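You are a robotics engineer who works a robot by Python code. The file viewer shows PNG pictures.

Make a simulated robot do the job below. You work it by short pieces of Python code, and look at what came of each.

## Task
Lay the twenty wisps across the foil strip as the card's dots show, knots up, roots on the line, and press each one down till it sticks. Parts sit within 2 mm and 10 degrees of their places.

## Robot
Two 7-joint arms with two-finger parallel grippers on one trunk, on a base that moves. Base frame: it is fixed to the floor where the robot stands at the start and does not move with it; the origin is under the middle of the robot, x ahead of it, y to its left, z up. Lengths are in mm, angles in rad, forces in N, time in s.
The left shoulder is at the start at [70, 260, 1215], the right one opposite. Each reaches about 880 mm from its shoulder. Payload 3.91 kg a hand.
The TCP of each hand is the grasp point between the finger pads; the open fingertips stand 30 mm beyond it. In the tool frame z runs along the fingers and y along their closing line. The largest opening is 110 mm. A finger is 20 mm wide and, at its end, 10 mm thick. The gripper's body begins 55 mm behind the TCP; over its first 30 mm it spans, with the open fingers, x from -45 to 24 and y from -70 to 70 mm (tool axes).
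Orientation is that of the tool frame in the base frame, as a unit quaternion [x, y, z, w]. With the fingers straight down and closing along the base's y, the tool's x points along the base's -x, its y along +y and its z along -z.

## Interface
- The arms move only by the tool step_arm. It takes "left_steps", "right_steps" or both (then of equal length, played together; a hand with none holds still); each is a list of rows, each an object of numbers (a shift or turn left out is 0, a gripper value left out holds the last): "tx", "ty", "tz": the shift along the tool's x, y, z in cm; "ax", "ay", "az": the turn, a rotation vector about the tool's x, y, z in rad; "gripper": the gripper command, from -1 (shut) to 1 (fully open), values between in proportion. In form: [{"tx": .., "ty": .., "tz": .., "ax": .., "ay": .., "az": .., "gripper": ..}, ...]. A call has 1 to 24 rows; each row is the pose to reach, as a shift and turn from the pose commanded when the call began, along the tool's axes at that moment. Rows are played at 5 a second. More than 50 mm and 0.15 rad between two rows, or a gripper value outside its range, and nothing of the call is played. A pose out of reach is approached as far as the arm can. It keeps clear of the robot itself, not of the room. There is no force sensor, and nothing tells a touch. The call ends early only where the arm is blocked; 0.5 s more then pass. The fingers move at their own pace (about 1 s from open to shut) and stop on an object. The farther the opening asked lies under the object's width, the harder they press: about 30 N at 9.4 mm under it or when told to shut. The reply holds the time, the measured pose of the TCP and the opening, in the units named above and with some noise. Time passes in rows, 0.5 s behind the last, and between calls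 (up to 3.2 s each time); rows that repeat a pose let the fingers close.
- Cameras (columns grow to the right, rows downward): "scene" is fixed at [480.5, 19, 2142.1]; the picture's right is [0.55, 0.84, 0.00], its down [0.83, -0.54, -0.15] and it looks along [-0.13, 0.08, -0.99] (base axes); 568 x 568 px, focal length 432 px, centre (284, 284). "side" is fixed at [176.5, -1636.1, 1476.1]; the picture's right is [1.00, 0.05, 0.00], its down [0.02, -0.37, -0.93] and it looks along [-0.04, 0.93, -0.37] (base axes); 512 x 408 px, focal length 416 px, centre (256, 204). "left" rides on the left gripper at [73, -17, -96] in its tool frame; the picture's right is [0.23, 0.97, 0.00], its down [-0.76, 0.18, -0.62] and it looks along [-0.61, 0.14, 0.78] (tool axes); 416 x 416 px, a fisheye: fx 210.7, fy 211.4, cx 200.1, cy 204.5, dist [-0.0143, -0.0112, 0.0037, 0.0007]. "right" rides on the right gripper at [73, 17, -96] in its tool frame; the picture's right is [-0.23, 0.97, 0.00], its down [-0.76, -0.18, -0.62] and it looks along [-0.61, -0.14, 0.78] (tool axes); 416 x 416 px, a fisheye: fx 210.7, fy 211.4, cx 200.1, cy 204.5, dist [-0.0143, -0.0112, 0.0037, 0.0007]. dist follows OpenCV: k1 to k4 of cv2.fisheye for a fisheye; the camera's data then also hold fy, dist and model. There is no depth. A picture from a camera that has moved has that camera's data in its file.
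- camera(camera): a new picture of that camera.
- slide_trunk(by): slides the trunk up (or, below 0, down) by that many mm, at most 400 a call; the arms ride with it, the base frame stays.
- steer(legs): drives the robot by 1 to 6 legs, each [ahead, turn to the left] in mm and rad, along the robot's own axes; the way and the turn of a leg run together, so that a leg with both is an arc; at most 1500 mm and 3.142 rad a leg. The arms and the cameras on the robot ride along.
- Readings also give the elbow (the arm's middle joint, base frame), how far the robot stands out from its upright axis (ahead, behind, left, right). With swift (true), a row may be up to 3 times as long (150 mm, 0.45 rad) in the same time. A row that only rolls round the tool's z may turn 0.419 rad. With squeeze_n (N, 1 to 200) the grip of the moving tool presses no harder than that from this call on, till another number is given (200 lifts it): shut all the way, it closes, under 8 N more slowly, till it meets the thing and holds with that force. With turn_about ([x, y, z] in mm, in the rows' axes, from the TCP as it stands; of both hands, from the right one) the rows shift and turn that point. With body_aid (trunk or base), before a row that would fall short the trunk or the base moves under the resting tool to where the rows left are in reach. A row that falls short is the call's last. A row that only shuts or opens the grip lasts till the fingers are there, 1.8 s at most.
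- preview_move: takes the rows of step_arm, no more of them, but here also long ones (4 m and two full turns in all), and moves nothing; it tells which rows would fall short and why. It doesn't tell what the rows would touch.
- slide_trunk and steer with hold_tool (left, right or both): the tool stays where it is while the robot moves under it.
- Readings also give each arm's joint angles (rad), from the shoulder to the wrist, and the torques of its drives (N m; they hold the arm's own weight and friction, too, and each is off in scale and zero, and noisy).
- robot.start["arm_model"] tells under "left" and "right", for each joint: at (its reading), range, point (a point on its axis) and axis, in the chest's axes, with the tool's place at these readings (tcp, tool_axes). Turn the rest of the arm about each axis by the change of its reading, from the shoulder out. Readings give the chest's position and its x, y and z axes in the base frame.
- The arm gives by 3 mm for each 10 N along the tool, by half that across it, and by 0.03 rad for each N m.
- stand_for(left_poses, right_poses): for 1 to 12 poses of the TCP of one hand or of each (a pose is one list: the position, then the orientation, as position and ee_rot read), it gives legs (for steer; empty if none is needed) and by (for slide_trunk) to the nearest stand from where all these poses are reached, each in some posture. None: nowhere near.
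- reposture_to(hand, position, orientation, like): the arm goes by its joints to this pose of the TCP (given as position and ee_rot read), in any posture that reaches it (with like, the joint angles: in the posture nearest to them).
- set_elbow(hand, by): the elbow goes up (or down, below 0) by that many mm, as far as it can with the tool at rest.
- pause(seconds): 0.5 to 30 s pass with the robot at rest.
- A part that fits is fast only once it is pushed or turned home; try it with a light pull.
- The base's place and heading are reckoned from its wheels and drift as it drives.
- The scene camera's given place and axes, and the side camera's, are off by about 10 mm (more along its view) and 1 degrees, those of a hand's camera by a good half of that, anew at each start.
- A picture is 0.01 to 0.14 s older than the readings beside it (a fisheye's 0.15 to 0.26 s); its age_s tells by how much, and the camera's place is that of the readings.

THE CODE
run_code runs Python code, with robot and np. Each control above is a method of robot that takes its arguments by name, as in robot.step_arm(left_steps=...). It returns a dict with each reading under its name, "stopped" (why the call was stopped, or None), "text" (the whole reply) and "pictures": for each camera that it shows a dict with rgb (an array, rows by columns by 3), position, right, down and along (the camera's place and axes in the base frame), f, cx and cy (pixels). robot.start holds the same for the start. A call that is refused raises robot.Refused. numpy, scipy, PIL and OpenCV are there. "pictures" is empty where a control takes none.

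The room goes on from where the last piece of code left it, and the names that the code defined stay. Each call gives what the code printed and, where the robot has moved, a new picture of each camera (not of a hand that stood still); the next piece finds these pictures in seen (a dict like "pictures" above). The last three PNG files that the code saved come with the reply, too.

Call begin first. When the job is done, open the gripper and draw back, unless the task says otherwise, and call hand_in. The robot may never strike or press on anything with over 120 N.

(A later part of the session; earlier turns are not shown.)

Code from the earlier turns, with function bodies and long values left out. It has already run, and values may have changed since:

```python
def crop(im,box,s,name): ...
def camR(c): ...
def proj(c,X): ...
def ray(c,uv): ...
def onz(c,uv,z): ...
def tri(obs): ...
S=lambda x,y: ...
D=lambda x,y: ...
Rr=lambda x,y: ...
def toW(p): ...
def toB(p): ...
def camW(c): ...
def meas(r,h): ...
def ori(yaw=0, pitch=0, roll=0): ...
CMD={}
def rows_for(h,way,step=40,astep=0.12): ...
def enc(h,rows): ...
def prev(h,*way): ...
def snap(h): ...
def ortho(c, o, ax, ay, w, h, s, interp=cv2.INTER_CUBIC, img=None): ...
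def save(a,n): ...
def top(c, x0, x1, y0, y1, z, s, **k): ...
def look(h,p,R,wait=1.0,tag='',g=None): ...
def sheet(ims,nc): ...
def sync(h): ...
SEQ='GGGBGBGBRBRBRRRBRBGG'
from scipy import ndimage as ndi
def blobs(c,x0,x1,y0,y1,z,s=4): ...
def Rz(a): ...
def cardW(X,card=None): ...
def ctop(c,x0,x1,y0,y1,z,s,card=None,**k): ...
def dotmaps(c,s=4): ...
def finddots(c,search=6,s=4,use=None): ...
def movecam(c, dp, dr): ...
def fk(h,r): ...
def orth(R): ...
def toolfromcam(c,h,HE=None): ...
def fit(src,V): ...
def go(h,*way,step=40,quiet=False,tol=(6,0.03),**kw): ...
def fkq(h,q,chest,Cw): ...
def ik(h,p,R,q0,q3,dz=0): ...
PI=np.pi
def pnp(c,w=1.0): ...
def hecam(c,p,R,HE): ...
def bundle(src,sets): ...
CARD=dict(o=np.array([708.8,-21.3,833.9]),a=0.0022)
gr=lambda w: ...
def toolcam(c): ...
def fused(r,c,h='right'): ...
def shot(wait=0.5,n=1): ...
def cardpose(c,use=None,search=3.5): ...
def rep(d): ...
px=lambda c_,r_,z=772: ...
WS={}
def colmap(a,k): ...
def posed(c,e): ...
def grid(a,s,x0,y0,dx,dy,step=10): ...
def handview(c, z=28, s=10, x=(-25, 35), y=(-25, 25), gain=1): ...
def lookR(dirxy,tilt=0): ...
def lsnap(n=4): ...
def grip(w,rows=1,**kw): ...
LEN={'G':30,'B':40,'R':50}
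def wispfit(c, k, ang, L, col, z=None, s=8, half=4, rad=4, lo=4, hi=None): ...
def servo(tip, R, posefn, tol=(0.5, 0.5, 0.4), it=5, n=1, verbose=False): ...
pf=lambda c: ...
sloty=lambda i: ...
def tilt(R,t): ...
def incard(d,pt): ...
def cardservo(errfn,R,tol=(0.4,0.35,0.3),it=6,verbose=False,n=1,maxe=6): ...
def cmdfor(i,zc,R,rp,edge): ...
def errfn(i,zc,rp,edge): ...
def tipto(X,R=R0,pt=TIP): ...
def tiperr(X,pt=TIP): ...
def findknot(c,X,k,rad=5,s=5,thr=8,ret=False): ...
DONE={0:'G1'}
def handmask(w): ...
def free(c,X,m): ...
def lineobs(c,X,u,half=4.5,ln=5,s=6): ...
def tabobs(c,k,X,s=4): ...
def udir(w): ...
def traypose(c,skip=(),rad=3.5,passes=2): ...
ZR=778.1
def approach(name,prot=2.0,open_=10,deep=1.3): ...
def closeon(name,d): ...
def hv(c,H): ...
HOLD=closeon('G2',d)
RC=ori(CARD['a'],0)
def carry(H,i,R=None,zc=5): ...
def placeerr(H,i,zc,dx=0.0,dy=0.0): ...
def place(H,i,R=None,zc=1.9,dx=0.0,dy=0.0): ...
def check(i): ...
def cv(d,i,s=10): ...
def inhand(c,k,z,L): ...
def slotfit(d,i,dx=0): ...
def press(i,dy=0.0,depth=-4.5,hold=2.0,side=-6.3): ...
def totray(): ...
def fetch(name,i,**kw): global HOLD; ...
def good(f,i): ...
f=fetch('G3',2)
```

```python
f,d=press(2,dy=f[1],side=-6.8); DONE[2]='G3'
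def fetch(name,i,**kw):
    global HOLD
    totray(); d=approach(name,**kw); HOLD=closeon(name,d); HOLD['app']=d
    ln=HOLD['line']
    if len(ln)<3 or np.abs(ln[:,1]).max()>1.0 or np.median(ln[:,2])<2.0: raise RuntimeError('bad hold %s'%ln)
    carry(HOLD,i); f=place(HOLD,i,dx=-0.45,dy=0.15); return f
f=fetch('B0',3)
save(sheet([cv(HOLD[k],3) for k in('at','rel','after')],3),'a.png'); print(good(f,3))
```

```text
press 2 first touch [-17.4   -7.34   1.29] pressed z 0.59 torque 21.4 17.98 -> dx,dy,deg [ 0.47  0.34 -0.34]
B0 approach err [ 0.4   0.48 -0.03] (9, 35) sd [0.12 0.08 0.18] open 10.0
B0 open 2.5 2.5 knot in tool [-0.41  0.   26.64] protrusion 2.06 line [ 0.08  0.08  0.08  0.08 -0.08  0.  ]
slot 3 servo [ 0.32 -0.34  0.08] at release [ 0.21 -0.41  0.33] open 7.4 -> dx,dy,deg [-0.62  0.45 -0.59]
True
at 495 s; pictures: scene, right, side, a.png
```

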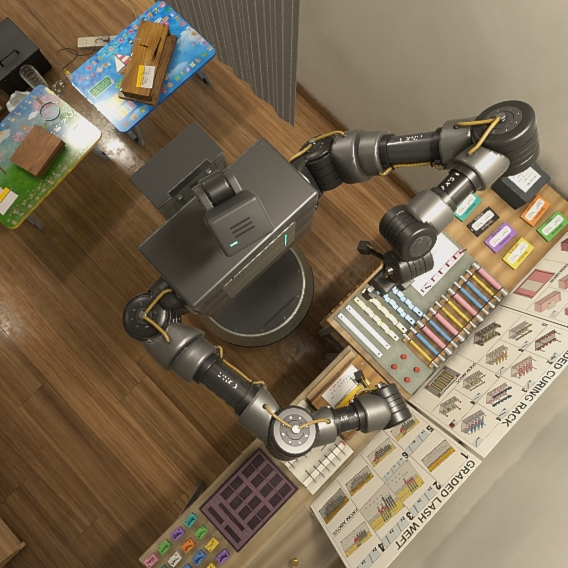

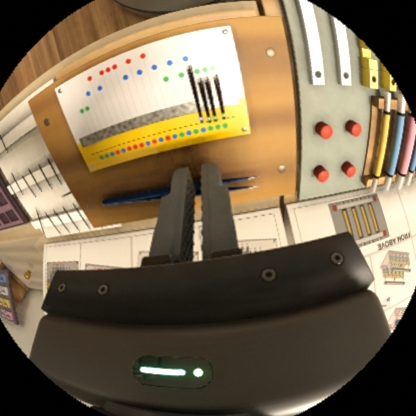

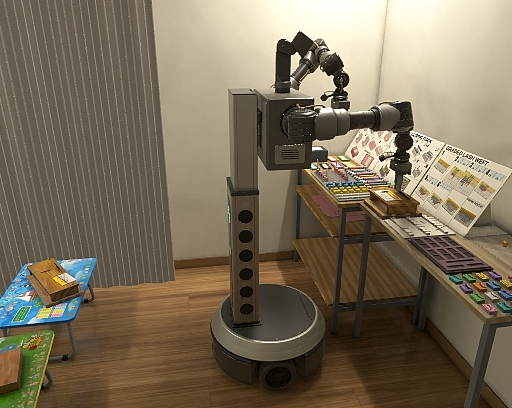

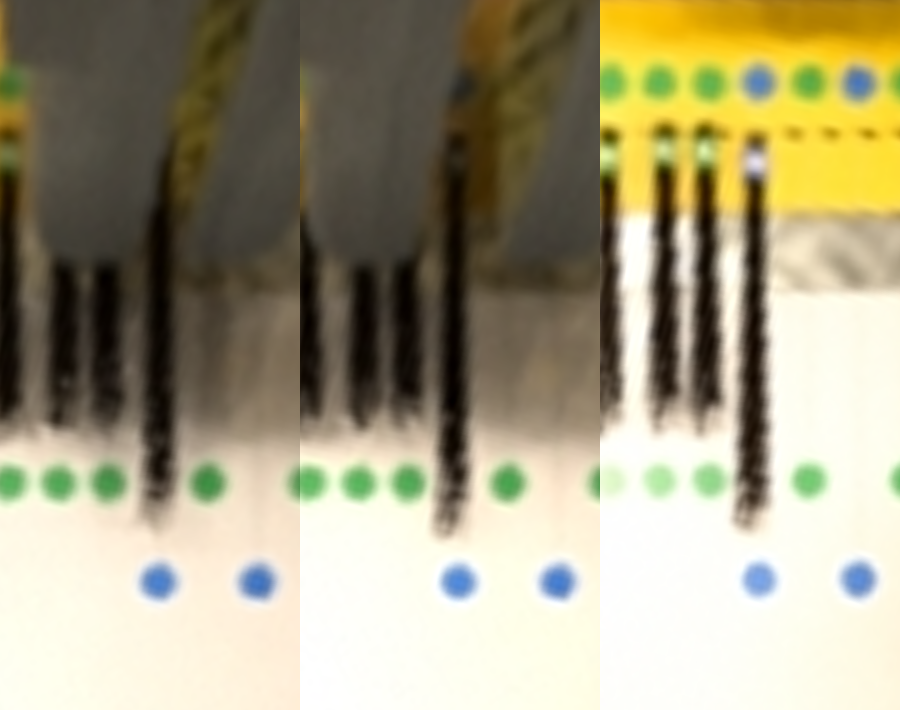

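```python
f,d=press(3,dy=f[1]); DONE[3]='B0'
def pushtest(i,f,over=1.0):
    xr=-5+f[0]+10; y=sloty(i)+f[1]-7.4
    go('right',(tipto([xr+2,y,8],RC),RC,-1.0),step=10,quiet=True); go('right',(tipto([xr+2,y,3],RC),),step=4,quiet=True)
    d=cardservo(tiperr([xr+1.6,y,2.2]),RC,tol=(0.5,0.5,0.8))
    d=cardservo(tiperr([xr+1.4,y,0.5]),RC,tol=(0.7,0.6,0.25),it=4); x0=CMD['right'][0][0]-d['tip'][0]; log=[]
    for it in range(9):
        go('right',(CMD['right'][0]+[-0.5,0,-0.3 if d['tip'][2]>0.75 else (0.2 if d['tip'][2]<0.25 else 0)],),quiet=True)
        d=cardpose(shot()); log.append((CMD['right'][0][0]-x0-xr,d['tip'][0]-xr,d['tip'][2]))
        if d['tip'][0]-xr<-0.6 or log[-1][0]<-over: break
    go('right',(CMD['right'][0]+[3,0,0.5],),(CMD['right'][0]+[6,0,8],),step=4,quiet=True)
    f2,d=check(i); print('push test',i,'(asked, reached, z)',np.round(log,2).tolist(),'before',f,'after',f2); return f2
f2=pushtest(3,f)
```

```text
press 3 first touch [-16.68  -5.13   1.31] pressed z 0.78 torque 19.22 15.94 -> dx,dy,deg [-0.67  0.58 -0.28]
push test 3 (asked, reached, z) [[0.96, 1.03, 0.18], [0.46, -0.25, 1.04], [-0.04, -0.23, 1.04], [-0.54, -0.87, 0.6]] before [-0.67  0.58 -0.28] after [-0.69  0.58 -0.23]
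at 522 s; pictures: scene, right, side
```

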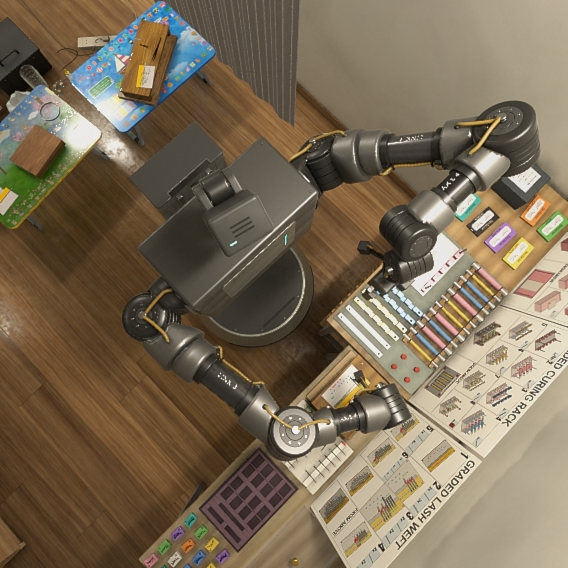

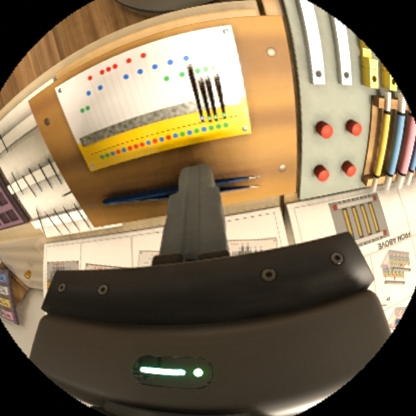

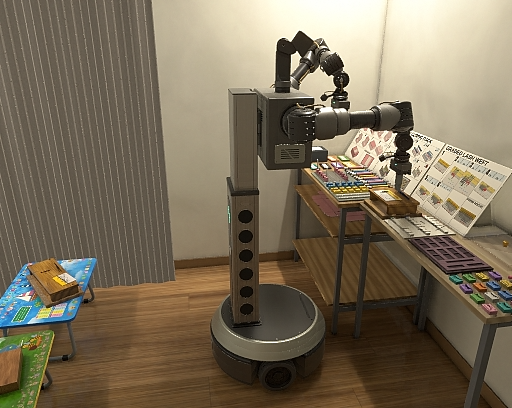

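```python
RP=ori(CARD['a']+0.007,0); DXB={'G':-0.4,'B':-0.1,'R':-0.1}; FIN={}
def fetch(name,i,**kw):
    global HOLD
    assert name[0]==SEQ[i] and i not in DONE and WS[name]['on']
    totray(); d=approach(name,**kw); HOLD=closeon(name,d); HOLD['app']=d
    ln=HOLD['line']
    if len(ln)<3 or np.abs(ln[:,1]).max()>1.0 or np.median(ln[:,2])<2.0: raise RuntimeError('bad hold %s'%ln)
    carry(HOLD,i,RP); f=place(HOLD,i,RP,dx=DXB[name[0]],dy=0.05); return f
def do(name,i,**kw):
    f=fetch(name,i,**kw)
    if not good(f,i):
        save(sheet([cv(HOLD[k],i) for k in('at','rel','after')],3),'a.png'); raise RuntimeError('placement needs a look')
    f,d=press(i,dy=f[1],side=-6.8); DONE[i]=name; FIN[i]=f; return d
def whole(d,s=8): return ctop(d,-66,10,-62,62,0.9,s)
d=do('G4',4); d=do('B1',5); save(whole(d),'a.png')
```

```text
G4 approach err [ 0.38 -0.45  0.37] (4, 16) sd [0.17 0.1  0.17] open 9.9
G4 open 2.4 2.4 knot in tool [ 6.86  0.   26.1 ] protrusion 2.60 line [-0.08 -0.08  0.    0.08  0.17]
slot 4 servo [-0.12  0.38  0.26] at release [-0.23  0.3   0.42] open 7.3 -> dx,dy,deg [-0.07 -0.24  0.05]
press 4 first touch [-15.85  -6.69   1.34] pressed z 0.65 torque 20.3 16.75 -> dx,dy,deg [-0.14 -0.17  0.32]
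B1 approach err [-0.72 -0.46  0.35] (9, 27) sd [0.12 0.09 0.16] open 10.2
opening 2.9 - again
B1 open 2.6 2.6 knot in tool [ 0.38  0.   26.59] protrusion 2.11 line [-0.08 -0.17  0.   -0.08 -0.17 -0.08]
slot 5 servo [-0.18  0.43  0.49] at release [-0.33  0.42  0.45] open 7.2 -> dx,dy,deg [ 0.46 -0.68 -0.4 ]
press 5 first touch [-17.41  -7.68   1.39] pressed z 0.72 torque 21.71 17.53 -> dx,dy,deg [ 0.31 -0.66 -0.42]
at 608 s; pictures: scene, right, side, a.png
```

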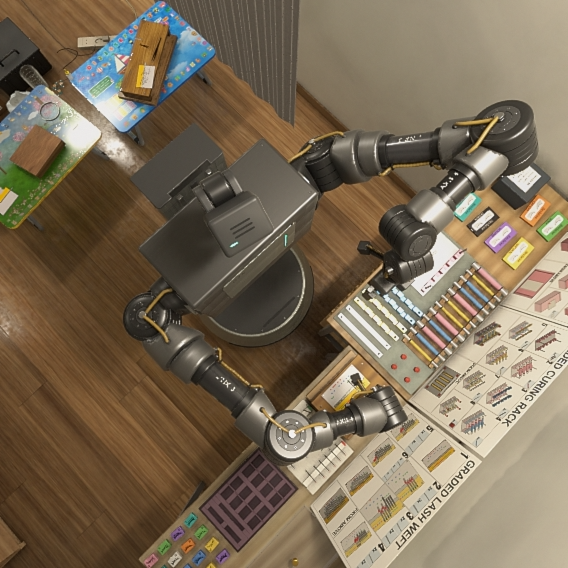

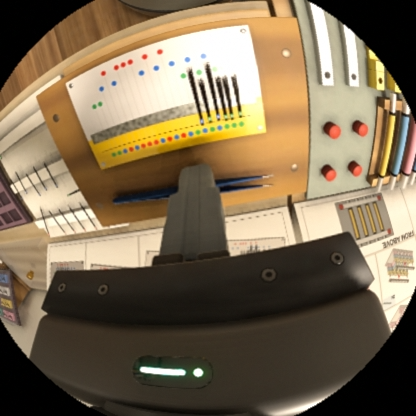

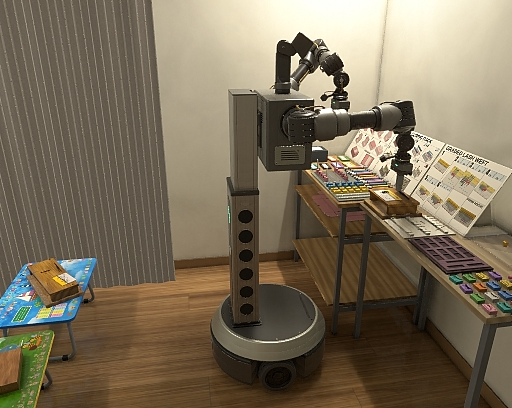

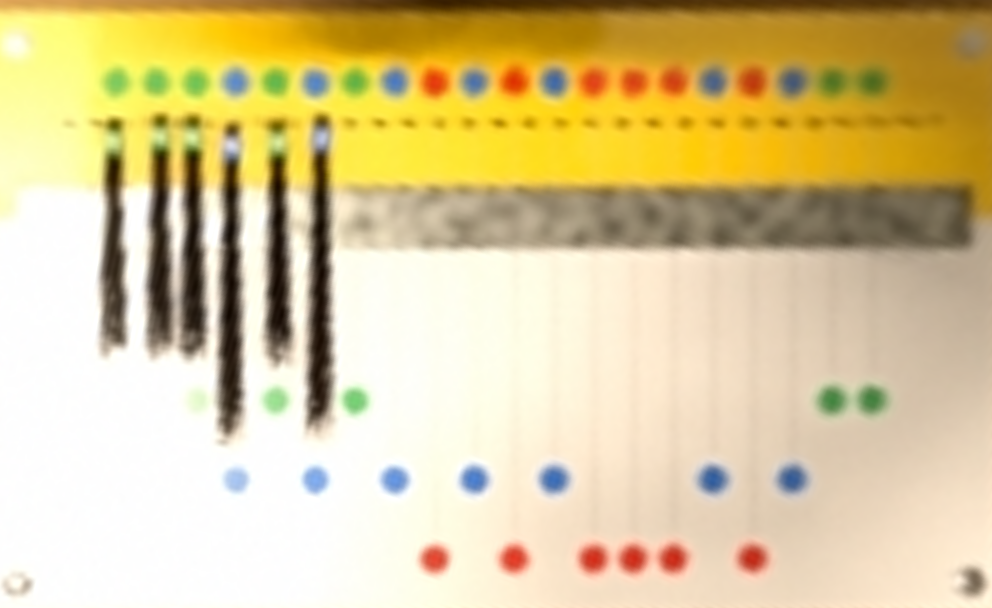

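```python
d=do('G5',6); d=do('B2',7); save(whole(d),'a.png')
```

```text
G5 approach err [-0.52 -0.32  0.12] (3, 17) sd [0.25 0.11 0.24] open 10.2
opening 2.7 - again
G5 open 2.5 2.5 knot in tool [ 8.23  0.   26.82] protrusion 1.86 line [-0.08 -0.08 -0.17 -0.17 -0.25 -0.17]
slot 6 servo [0.43 0.16 0.44] at release [0.16 0.16 0.56] open 7.0 -> dx,dy,deg [-0.35 -0.31 -0.3 ]
press 6 first touch [-16.39  -7.18   1.34] pressed z 0.65 torque 21.94 16.27 -> dx,dy,deg [-0.41 -0.28 -0.27]
B2 approach err [0.06 0.45 0.19] (7, 24) sd [0.12 0.08 0.12] open 10.1
opening 2.7 - again
opening 2.8 - again
opening 2.7 - again
opening 2.7 - again
Traceback (most recent call last):
  File "code61", line 2, in <module>
    d=do('G5',6); d=do('B2',7); save(whole(d),'a.png')
                    ~~^^^^^^^^
  File "code60", line 11, in do
    f=fetch(name,i,**kw)
  File "code60", line 6, in fetch
    totray(); d=approach(name,**kw); HOLD=closeon(name,d); HOLD['app']=d
                                          ~~~~~~~^^^^^^^^
  File "code53", line 42, in closeon
    else: raise RuntimeError('no grip')
          ^^^^^^^^^^^^^^^^^^^^^^^^^^^^^
RuntimeError: no grip
at 664 s; pictures: scene, right, side
```

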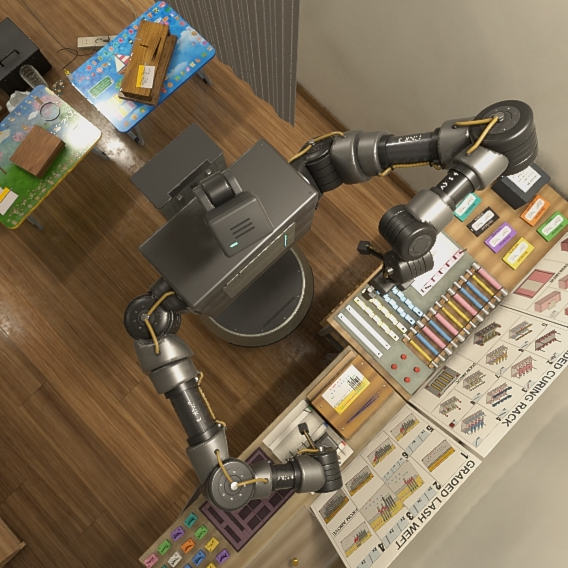

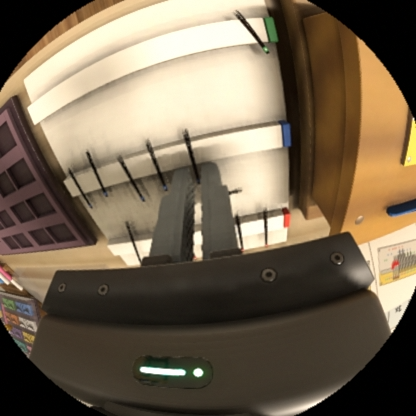

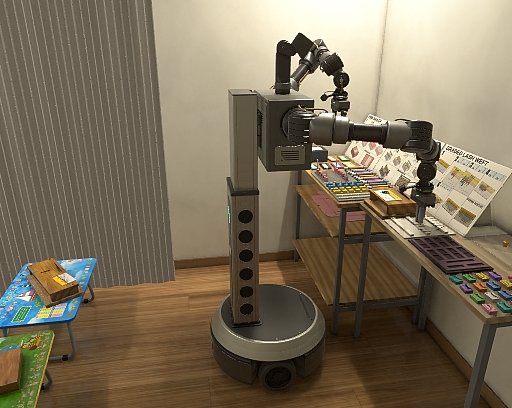

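```python
def closeon(name,d,lift=9,omax=2.85):
    w=WS[name]; pf=lambda c:traypose(c,skip=[name])
    for it in range(5):
        grip(2.22); d1=pf(shot(0.8,n=2)); o=d1['r']['right_opening']
        if o>4: d1=pf(shot(1.0,n=2)); o=d1['r']['right_opening']
        if o<=omax: break
        print('opening',o,'- again'); grip(8); robot.pause(seconds=0.5)
    else: raise RuntimeError('no grip')
    kt=d1['R'].T@(w['k']-d1['p']); kt[1]=0
    H=dict(name=name,k=kt,L=LEN[name[0]],o=o,pre=d1)
    w['on']=False
    go('right',(CMD['right'][0]+[0,0,lift],),step=3,quiet=True)
    c=shot(n=2); H['line']=inhand(c,kt,kt[2]+0.4,H['L']); H['post']=c
    print(name,'open',o,c['r']['right_opening'],'knot in tool',kt,'protrusion %.2f'%(ZR-d1['tip'][2]),'line',H['line'][:,1])
    return H
def finish(name,i,d):
    global HOLD
    HOLD=closeon(name,d); HOLD['app']=d; ln=HOLD['line']
    if len(ln)<3 or np.abs(ln[:,1]).max()>0.8 or np.median(ln[:,2])<2.0: raise RuntimeError('bad hold %s'%ln)
    carry(HOLD,i,RP); return place(HOLD,i,RP,dx=DXB[name[0]],dy=0.05)
d=traypose(shot(n=3),skip=['B2']); K=findknot(d,WS['B2']['k'],'B',rad=2,thr=3); print(d['tip'],K,WS['B2']['k'])
save(handview(d,z=27,gain=2,x=(-10,45),y=(-10,10)),'b.png')
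if K is not None and np.linalg.norm(K-WS['B2']['k'])>1.2: raise RuntimeError('moved')
f=finish('B2',7,d)
if good(f,7): f,d=press(7,dy=f[1],side=-6.8); DONE[7]='B2'; FIN[7]=f
save(whole(d),'a.png')
```

```text
[ 739.33 -200.79  776.2 ] [ 739.92 -200.51  779.  ] [ 740.88 -201.21  779.  ]
B2 open 2.8 2.8 knot in tool [-1.65  0.   26.53] protrusion 2.17 line [-0.08  0.    0.    0.08 -0.08  0.  ]
slot 7 servo [-0.34  0.36  0.11] at release [ 0.22 -0.43  0.28] open 7.3 -> dx,dy,deg [-0.85 -0.1  -0.17]
press 7 first touch [-16.82  -6.63   1.24] pressed z 0.53 torque 20.02 17.16 -> dx,dy,deg [-0.82 -0.07 -0.08]
at 689 s; pictures: scene, right, side, b.png, a.png
```

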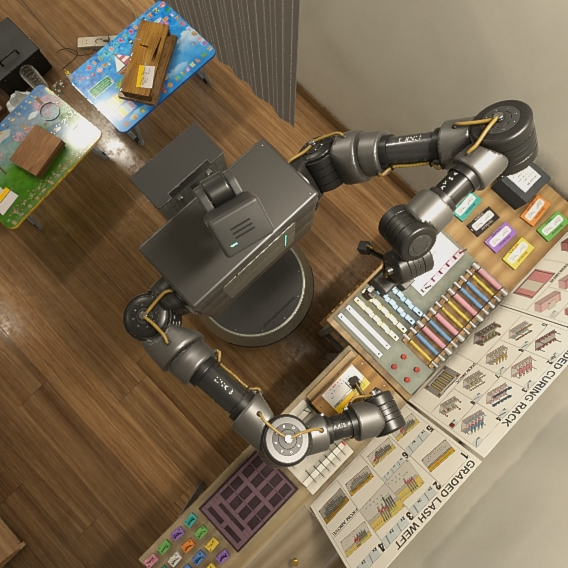

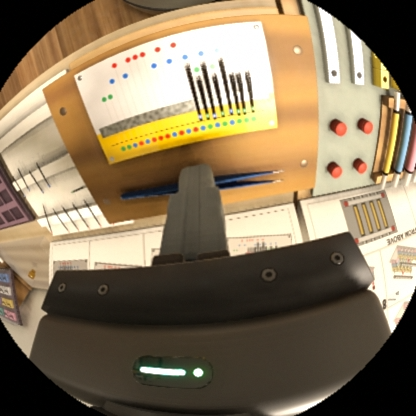

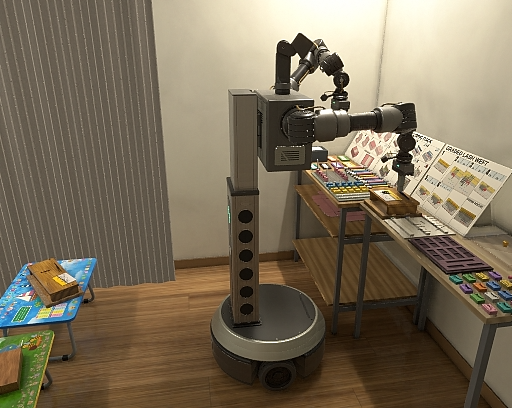

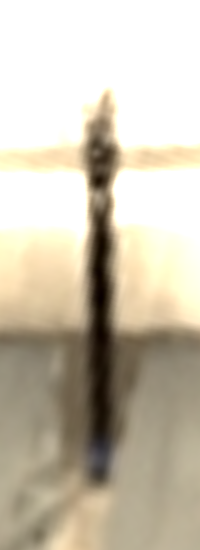

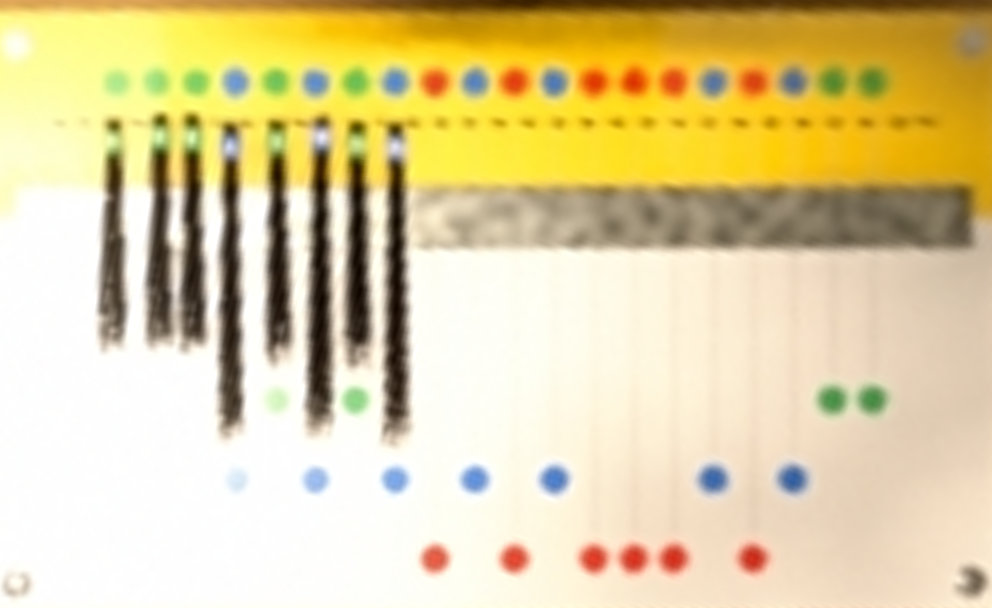

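```python
def fetch(name,i,**kw):
    assert name[0]==SEQ[i] and i not in DONE and WS[name]['on']
    totray(); d=approach(name,**kw); return finish(name,i,d)
d=do('R0',8); save(whole(d),'a.png')
def pushtest(i,f,over=1.0):
    xr=-5+f[0]+10; y=sloty(i)+f[1]-7.4
    go('right',(tipto([xr+2,y,8],RC),RC,-1.0),step=10,quiet=True); go('right',(tipto([xr+2,y,3],RC),),step=4,quiet=True)
    d=cardservo(tiperr([xr+1.6,y,2.2]),RC,tol=(0.5,0.5,0.8))
    d=cardservo(tiperr([xr+1.6,y,0.3]),RC,tol=(0.7,0.6,0.25),it=4); x0=CMD['right'][0][0]-d['tip'][0]; log=[]
    for it in range(9):
        go('right',(CMD['right'][0]+[-0.5,0,-0.3 if d['tip'][2]>0.55 else 0],),quiet=True)
        d=cardpose(shot()); log.append((CMD['right'][0][0]-x0-xr,d['tip'][0]-xr,d['tip'][2]))
        if d['tip'][0]-xr<-0.5 or log[-1][0]<-over: break
    go('right',(CMD['right'][0]+[3,0,0.5],),(CMD['right'][0]+[6,0,8],),step=4,quiet=True)
    f2,d=check(i); print('push test',i,'(asked, reached, z)',np.round(log,2).tolist(),'before',f,'after',f2); return f2
f2=pushtest(8,FIN[8],over=1.3)
```

```text
R0 approach err [-0.09  0.42  0.32] (10, 35) sd [0.12 0.11 0.22] open 9.8
R0 open 2.6 2.5 knot in tool [-5.49  0.   26.33] protrusion 2.38 line [-0.08 -0.08 -0.08 -0.17 -0.33 -0.33 -0.17 -0.08]
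slot 8 servo [ 0.54  0.36 -0.13] at release [ 1.1  -0.47  0.02] open 7.4 -> dx,dy,deg [-1.28  0.5   0.18]
Traceback (most recent call last):
  File "code63", line 5, in <module>
    d=do('R0',8); save(whole(d),'a.png')
  File "code60", line 13, in do
    save(sheet([cv(HOLD[k],i) for k in('at','rel','after')],3),'a.png'); raise RuntimeError('placement needs a look')
                                                                         ^^^^^^^^^^^^^^^^^^^^^^^^^^^^^^^^^^^^^^^^^^^^
RuntimeError: placement needs a look
at 722 s; pictures: scene, right, side, a.png
```

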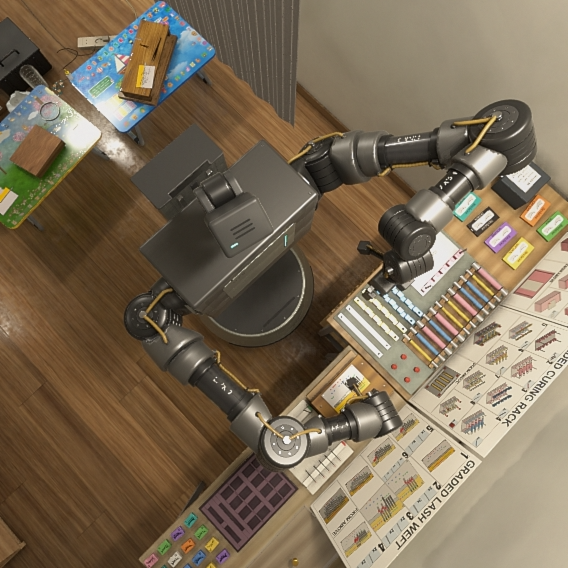

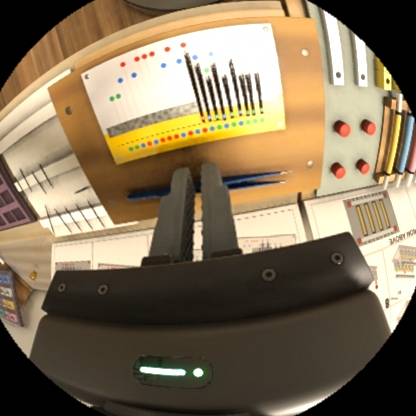

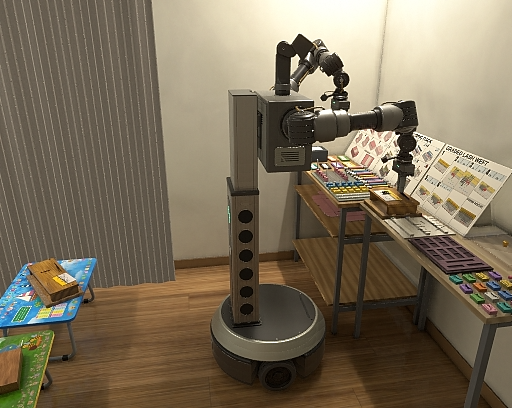

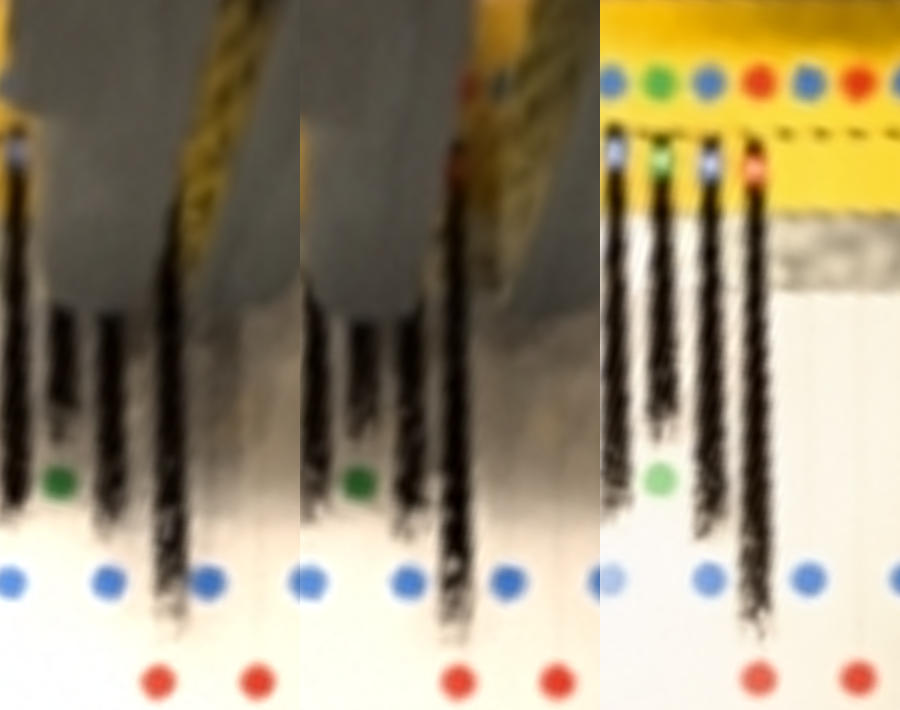

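```python
RB=ori(PI+CARD['a'],0)
def turn_to(yaw0,yaw1,p):
    n=int(np.ceil(abs(yaw1-yaw0)/1.0)); go('right',*[(p,ori(yaw0+(yaw1-yaw0)*j/n,0)) for j in range(1,n+1)],quiet=True)
def nudge_tip(i,f,goal=-0.25):
    xt=-5+f[0]-LEN[SEQ[i]]-10; y=sloty(i)+f[1]-5
    go('right',(tipto([0,y,20],RC),RC,-1.0),quiet=True); turn_to(0,PI,tipto([0,y,20],RC))
    go('right',(tipto([xt-3,y,10],RB),RB),step=15,quiet=True); go('right',(tipto([xt-3,y,3],RB),),step=4,quiet=True)
    d=cardservo(tiperr([xt-2.2,y,2.2]),RB,tol=(0.6,0.8,0.8))
    d=cardservo(tiperr([xt-2.0,y,0.2]),RB,tol=(0.8,0.8,0.3),it=4); print(d['tip'],slotfit(d,i))
    for it in range(14):
        go('right',(CMD['right'][0]+[0.4,0,-0.3 if d['tip'][2]>0.5 else 0],),quiet=True)
        d=cardpose(shot(n=2)); g=slotfit(d,i); print('%.2f'%(d['tip'][0]-xt),'z %.2f'%d['tip'][2],g)
        if g is None or g[0]>goal or d['tip'][0]-xt>-f[0]+1.0: break
    go('right',(CMD['right'][0]+[-3,0,0.5],),(CMD['right'][0]+[-5,0,15],),step=4,quiet=True)
    go('right',(tipto([0,y,20],RC),),quiet=True); turn_to(PI,0,tipto([0,y,20],RC))
    f,d=check(i); print('after nudge',f); return f,d
f,d=nudge_tip(8,slotfit(HOLD['after'],8)); save(whole(d),'a.png')
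```

```text
[-68.54   3.17  -0.  ] [-1.46  0.5   0.61]
-1.44 z 0.05 [-0.99  0.46  0.35]
-1.43 z 0.04 [-1.14  0.45  0.34]
-0.64 z 0.02 [-0.34  0.61  0.78]
-0.63 z 0.02 [-0.38  0.56  0.64]
0.14 z 0.02 [-0.21  0.65  0.78]
after nudge [0.58 0.7  0.69]
at 751 s; pictures: scene, right, side, a.png
```

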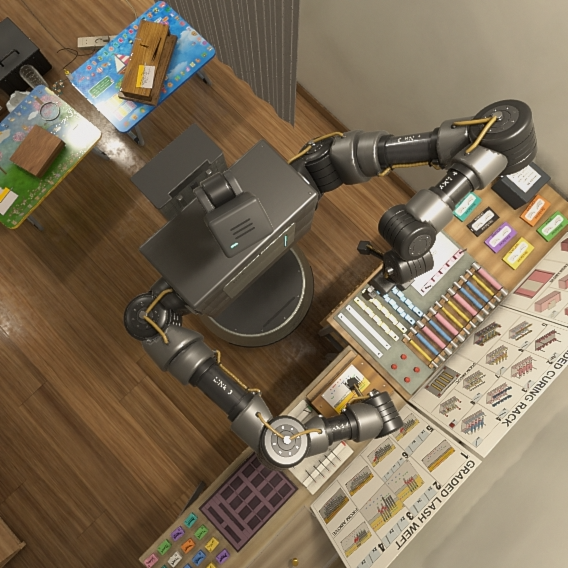

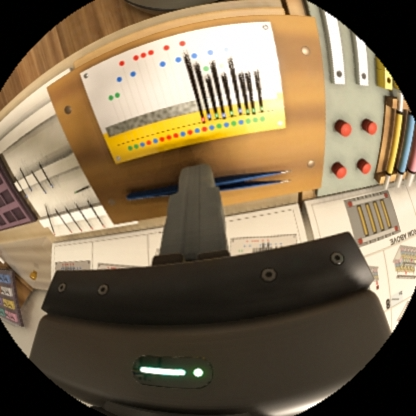

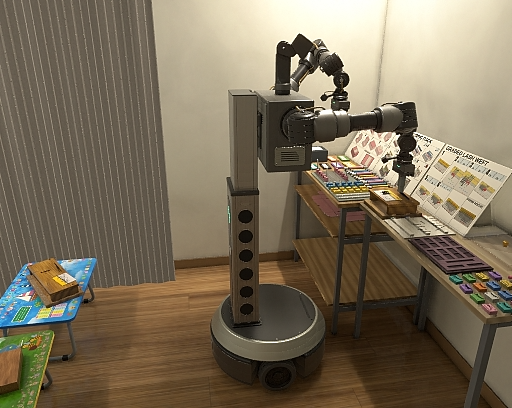

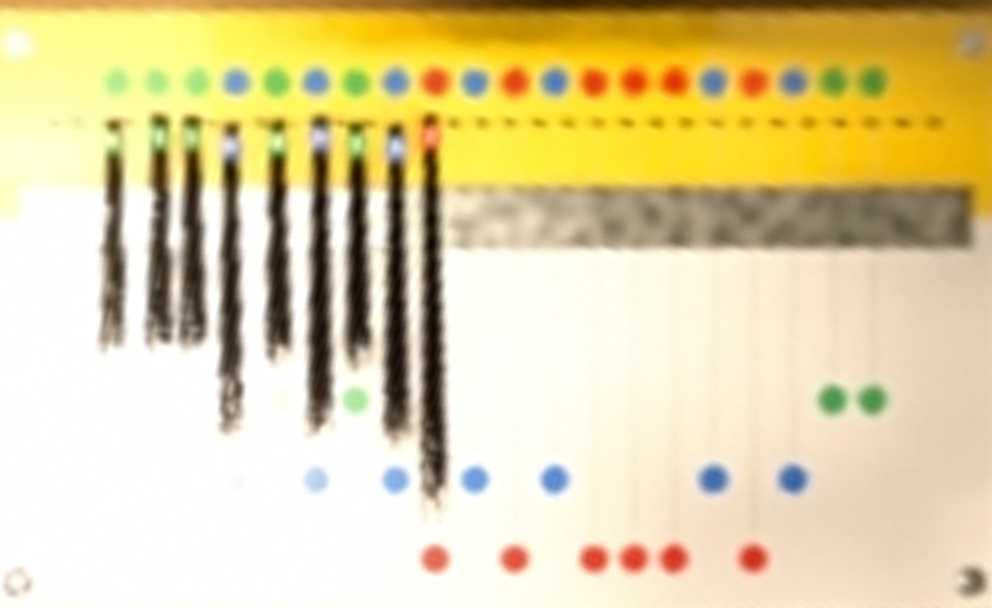

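```python
def pushtest(i,f,over=1.0):
    xr=-5+f[0]+10; y=sloty(i)+f[1]-7.4
    go('right',(tipto([xr+2,y,8],RC),RC,-1.0),step=10,quiet=True); go('right',(tipto([xr+2,y,3],RC),),step=4,quiet=True)
    d=cardservo(tiperr([xr+1.6,y,2.2]),RC,tol=(0.5,0.5,0.8))
    d=cardservo(tiperr([xr+1.6,y,0.3]),RC,tol=(0.7,0.6,0.25),it=4); x0=CMD['right'][0][0]-d['tip'][0]; log=[]
    for it in range(9):
        go('right',(CMD['right'][0]+[-0.5,0,-0.3 if d['tip'][2]>0.55 else 0],),quiet=True)
        d=cardpose(shot()); log.append((CMD['right'][0][0]-x0-xr,d['tip'][0]-xr,d['tip'][2]))
        if d['tip'][0]-xr<-0.5 or log[-1][0]<-over: break
    go('right',(CMD['right'][0]+[3,0,0.5],),(CMD['right'][0]+[6,0,8],),step=4,quiet=True)
    f2,d=check(i); print('push test',i,'(asked, reached, z)',np.round(log,2).tolist(),'before',f,'after',f2); return f2
f,d=press(8,dy=f[1],side=-6.8); DONE[8]='R0'; FIN[8]=f
f2=pushtest(8,f,over=1.3)
```

```text
press 8 first touch [-17.07  -6.89   1.38] pressed z 0.74 torque 22.11 18.41 -> dx,dy,deg [0.62 0.68 0.61]
push test 8 (asked, reached, z) [[1.67, 1.04, 0.15], [1.17, 0.91, 0.1], [0.67, 0.12, 0.12], [0.17, -1.98, 0.15]] before [0.62 0.68 0.61] after [-0.72  1.16  3.15]
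at 776 s; pictures: scene, side
```

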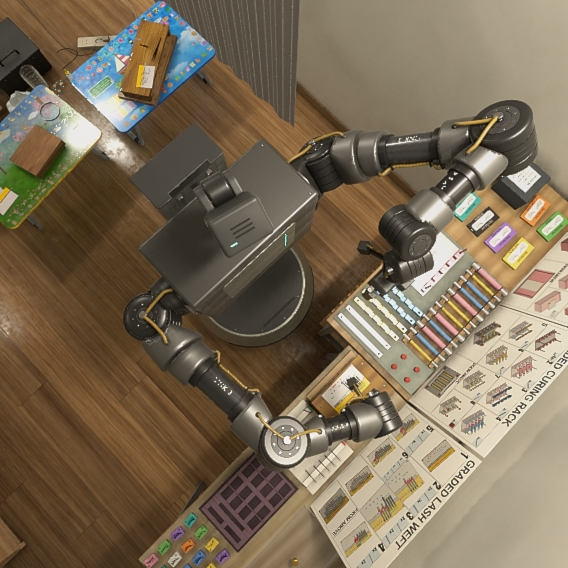

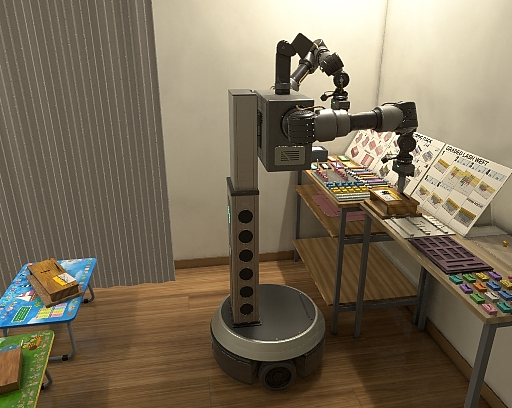

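```python
d=cardpose(shot(n=4)); save(whole(d,9),'a.png')
for i in range(9): print(i,slotfit(d,i),FIN.get(i))
```

```text
0 [-0.24  0.13 -0.19] None
1 [ 0.49 -0.71 -0.31] None
2 [0.53 0.49 0.51] None
3 [-0.7   0.65  0.2 ] None
4 [-0.31 -0.28  0.2 ] [-0.14 -0.17  0.32]
5 [ 0.35 -0.62 -0.17] [ 0.31 -0.66 -0.42]
6 [-0.39 -0.2   0.23] [-0.41 -0.28 -0.27]
7 [-0.88 -0.03  0.1 ] [-0.82 -0.07 -0.08]
8 [-0.63  1.17  3.17] [0.62 0.68 0.61]
at 776 s; pictures: scene, side, a.png
```

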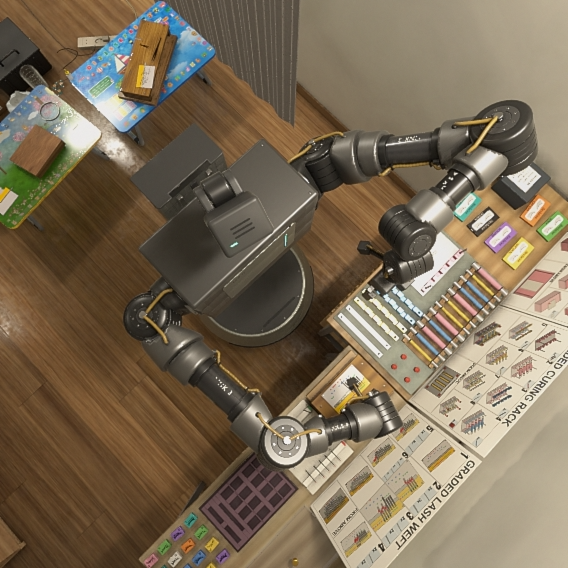

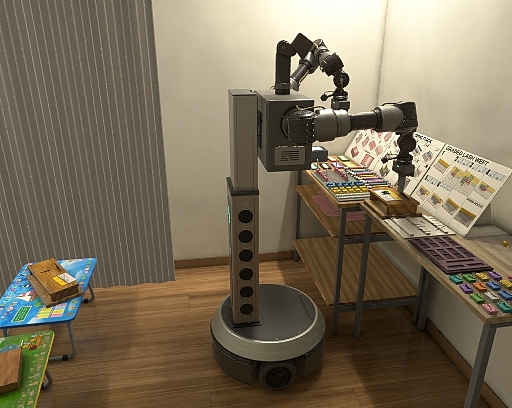

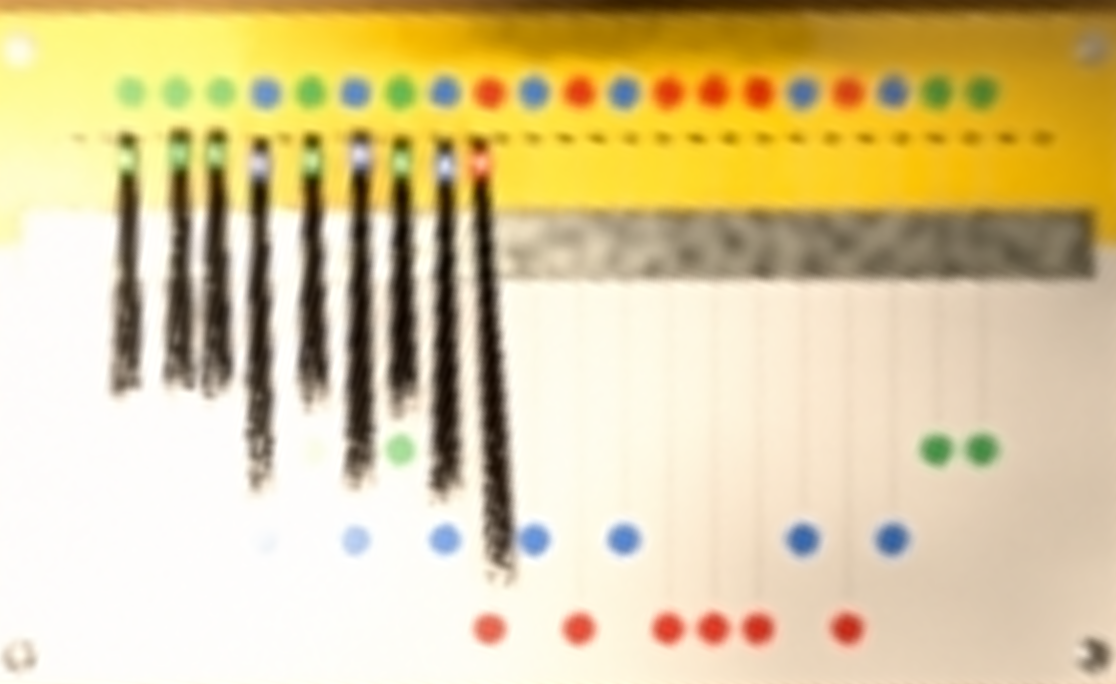

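```python
def laty(d,i,xs,y0=0.0,half=2.6):
    # sideways offset of wisp i at card x stations
    out=[]; s=8
    for x in xs:
        a=ctop(d,x-2,x+2,sloty(i)+y0-half,sloty(i)+y0+half,0.6,s).astype(float).mean((0,2)); w=np.clip(a.min()+0.5*(a.max()-a.min())-a,0,None)
        out.append(y0+half-(w*(np.arange(len(a))+.5)).sum()/w.sum()/s)
    return np.array(out)
def side_in(i,x,y_face,ztouch=0.55):
    y=sloty(i)+y_face-10
    go('right',(tipto([x,y,9],RC),RC,-1.0),step=14,quiet=True); go('right',(tipto([x,y,3],RC),),step=4,quiet=True)
    d=cardservo(tiperr([x,y,2.4]),RC,tol=(1.0,0.5,0.8))
    return cardservo(tiperr([x,y,ztouch]),RC,tol=(1.2,0.7,0.3),it=6)
def side_out():
    go('right',(CMD['right'][0]+[0,-3,0.3],),(CMD['right'][0]+[0,-5,9],),step=4,quiet=True)
d=side_in(8,-33,-4.2); y0=CMD['right'][0][1]-d['tip'][1]
for it in range(14):
    t=laty(d,8,[-50],-0.7,3.3)[0]
    print('asked %.2f face %.2f z %.2f wisp near tip %.2f'%(CMD['right'][0][1]-y0+10-sloty(8),d['tip'][1]+10-sloty(8),d['tip'][2],t))
    if t>-0.25 or d['tip'][1]+10-sloty(8)>-0.7: break
    go('right',(CMD['right'][0]+[0,0.35,-0.25 if d['tip'][2]>0.75 else (0.2 if d['tip'][2]<0.3 else 0)],),quiet=True); d=cardpose(shot(n=2))
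side_out(); f,d=check(8); print(f); save(whole(d),'a.png')
```

```text
asked -4.20 face -4.20 z 0.69 wisp near tip -1.51
asked -3.85 face -3.41 z 0.41 wisp near tip -1.55
asked -3.50 face -3.42 z 0.45 wisp near tip -1.49
asked -3.15 face -2.64 z 0.24 wisp near tip -1.63
asked -2.80 face -2.66 z 0.26 wisp near tip -1.61
asked -2.45 face -2.54 z 1.02 wisp near tip -1.64
asked -2.10 face -0.93 z 0.83 wisp near tip 0.12
[-0.51  1.14  0.91]
at 792 s; pictures: scene, side, a.png
```

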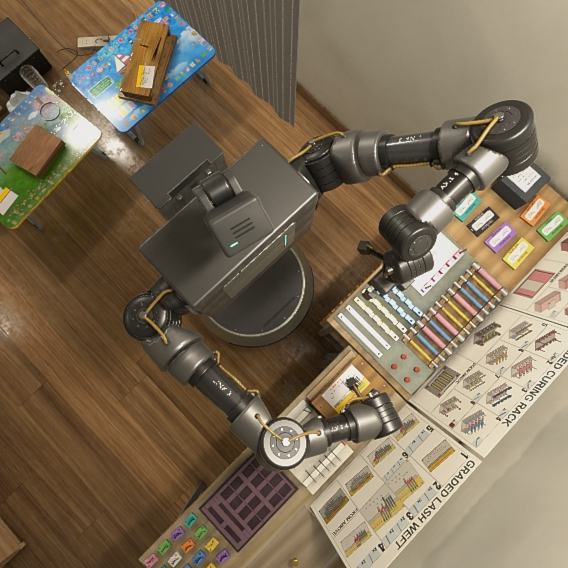

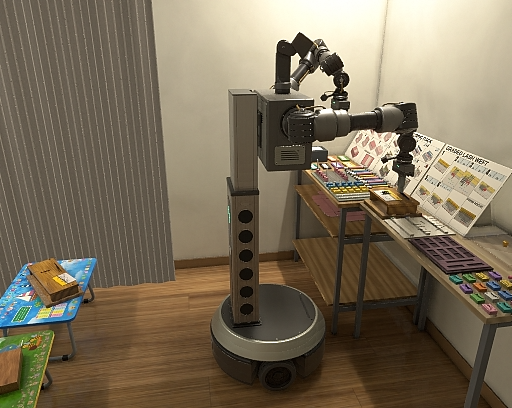

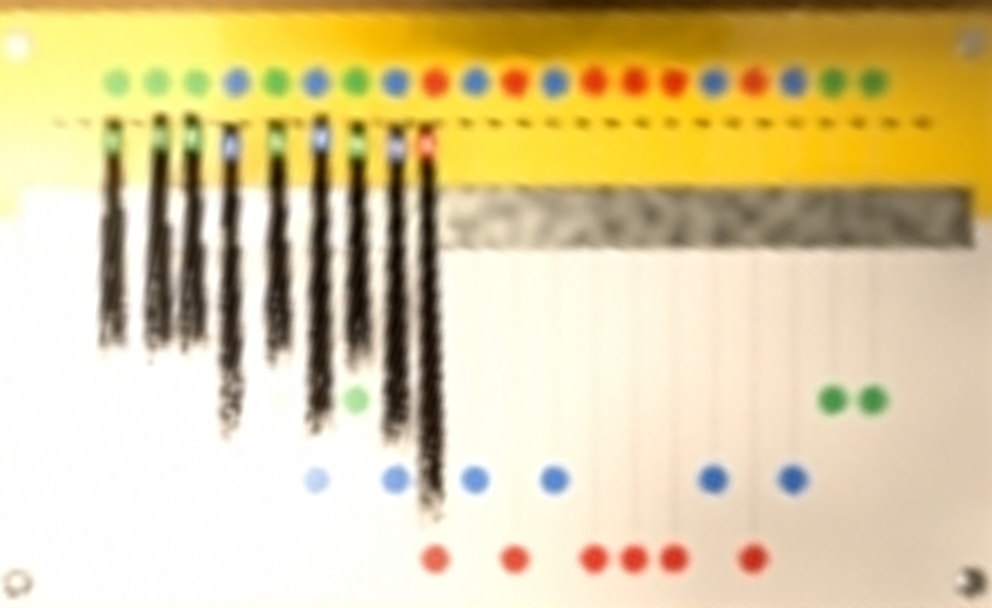

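```python
def rest_on(X,over=0.7,ztop=1.35):
    X=np.array([X[0],X[1],3.2])
    go('right',(tipto(X+[0,0,7],RC),RC,-1.0),step=14,quiet=True); go('right',(tipto(X,RC),),step=4,quiet=True)
    d=cardservo(tiperr(X),RC,tol=(1.0,0.45,0.6),it=6); off=CMD['right'][0]-d['tip']
    go('right',(off+[d['tip'][0],d['tip'][1],ztop-over],),step=1.2,quiet=True); d=cardpose(shot(n=2))
    for it in range(3):
        if d['tip'][2]<ztop-0.02: break
        go('right',(CMD['right'][0]+[0,0,-0.35],),quiet=True); d=cardpose(shot(n=2))
    return d,off
d,off=rest_on([-3,sloty(8)+1.14+1.0-10]); t0=d['tip'].copy()
for it in range(8):
    t=laty(d,8,[-24,-50],0.0,2.4)
    print('asked',CMD['right'][0]-off-t0,'moved',d['tip']-t0,'z %.2f'%d['tip'][2],'wisp',t)
    if t[0]<0.25 or d['tip'][1]-t0[1]<-1.3: break
    go('right',(CMD['right'][0]+[0,-0.35,-0.25 if d['tip'][2]>1.36 else 0],),quiet=True); d=cardpose(shot(n=2))
go('right',(CMD['right'][0]+[0,0,3],),(CMD['right'][0]+[0,0,9],),step=2,quiet=True)
f,d=check(8); print(f); save(whole(d),'a.png')
```

```text
asked [ 1.1  -0.28 -0.59] moved [0. 0. 0.] z 1.24 wisp [0.91 0.34]
asked [ 1.1  -0.63 -0.59] moved [ 0.53 -0.29 -0.18] z 1.06 wisp [0.85 0.24]
asked [ 1.1  -0.98 -0.59] moved [ 0.33 -0.8  -0.24] z 1.00 wisp [0.85 0.6 ]
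asked [ 1.1  -1.33 -0.59] moved [ 0.09 -0.76 -0.07] z 1.17 wisp [0.75 0.4 ]
asked [ 1.1  -1.68 -0.59] moved [ 0.13 -0.71 -0.06] z 1.18 wisp [ 0.68 -0.24]
asked [ 1.1  -2.03 -0.59] moved [ 0.09 -0.74 -0.04] z 1.20 wisp [ 0.66 -0.2 ]
asked [ 1.1  -2.38 -0.59] moved [-0.34 -0.82 -0.21] z 1.03 wisp [0.86 0.64]
asked [ 1.1  -2.73 -0.59] moved [-0.52 -1.19 -0.25] z 0.99 wisp [0.74 0.09]
[-0.33  1.16  1.09]
at 807 s; pictures: scene, side, a.png
```

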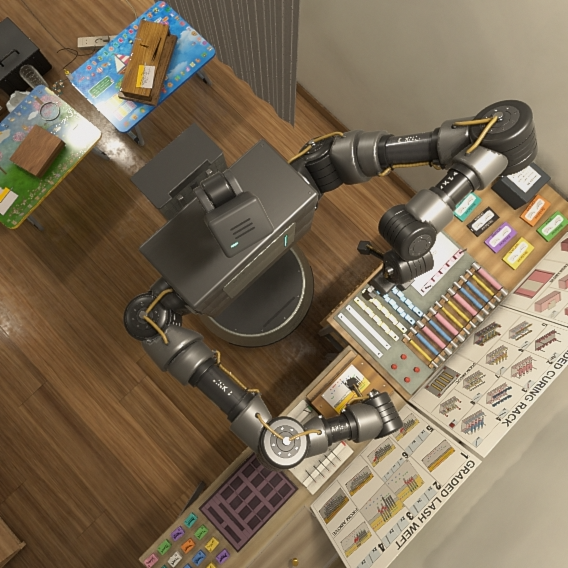

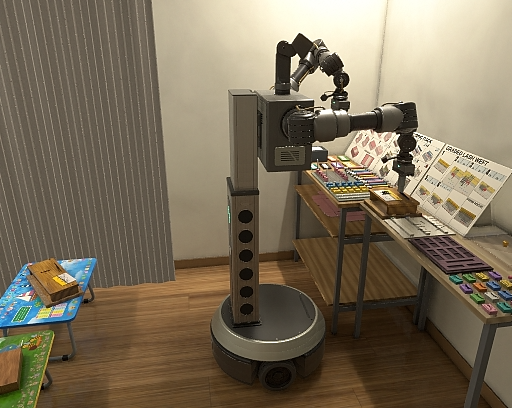

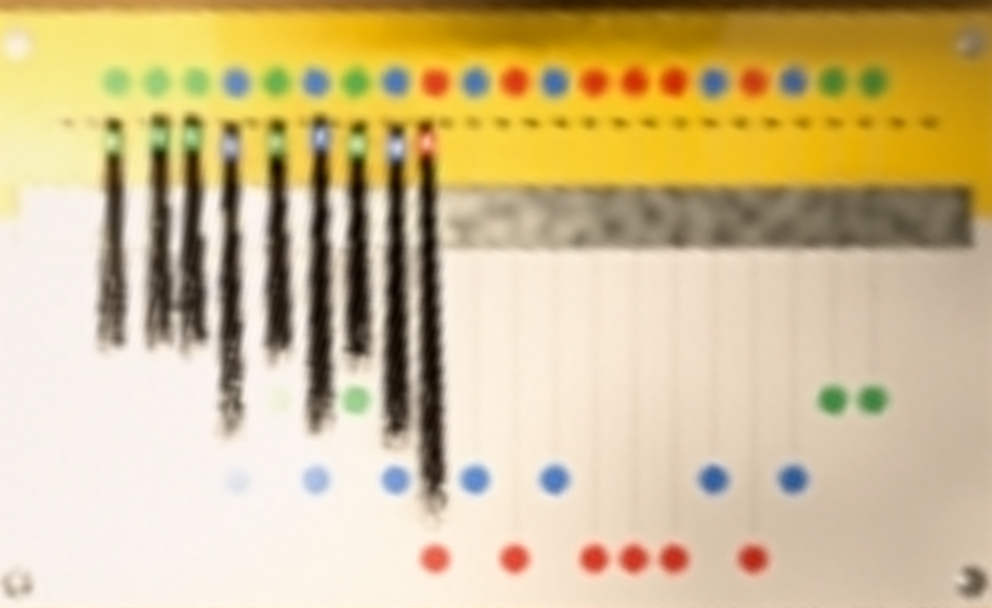

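```python
def flick(i,x,f,amp=0.7,st=-44):
    ytip=f[1]-np.radians(f[2])*(-8-x-8); edge=ytip-1.5
    d=side_in(i,x,edge-1.6); y0=CMD['right'][0][1]-d['tip'][1]; log=[]
    for it in range(12):
        face=d['tip'][1]+10-sloty(i)-edge; ask=CMD['right'][0][1]-y0+10-sloty(i)-edge
        log.append((ask,face,d['tip'][2],laty(d,i,[st],ytip+0.2,2.4)[0]))
        if face>amp or ask>amp+0.6: break
        go('right',(CMD['right'][0]+[0,0.3,-0.25 if d['tip'][2]>0.7 else (0.2 if d['tip'][2]<0.25 else 0)],),quiet=True); d=cardpose(shot(n=2))
    side_out(); f2,d=check(i); print('asked, face, z, wisp:',np.round(log,2).tolist()); print('before',f,'after',f2); return f2,d
f,d=flick(8,-53,f,st=-50)
```

```text
asked, face, z, wisp: [[-1.53, -1.53, 0.53, -0.09], [-1.23, -1.52, 0.55, -0.06], [-0.93, -0.73, 0.26, 0.02], [-0.63, 0.04, 0.05, 0.51], [-0.33, 0.08, -0.09, 0.47], [-0.03, -0.58, 0.78, -0.06], [0.27, 0.16, 0.46, 0.61], [0.57, 0.28, 0.15, 0.69], [0.87, 0.3, 0.21, 0.69], [1.17, 0.28, 0.21, 0.68], [1.47, 0.98, 1.01, 1.09]]
before [-0.33  1.16  1.09] after [-0.36  1.1   0.93]
at 829 s; pictures: scene, side
```

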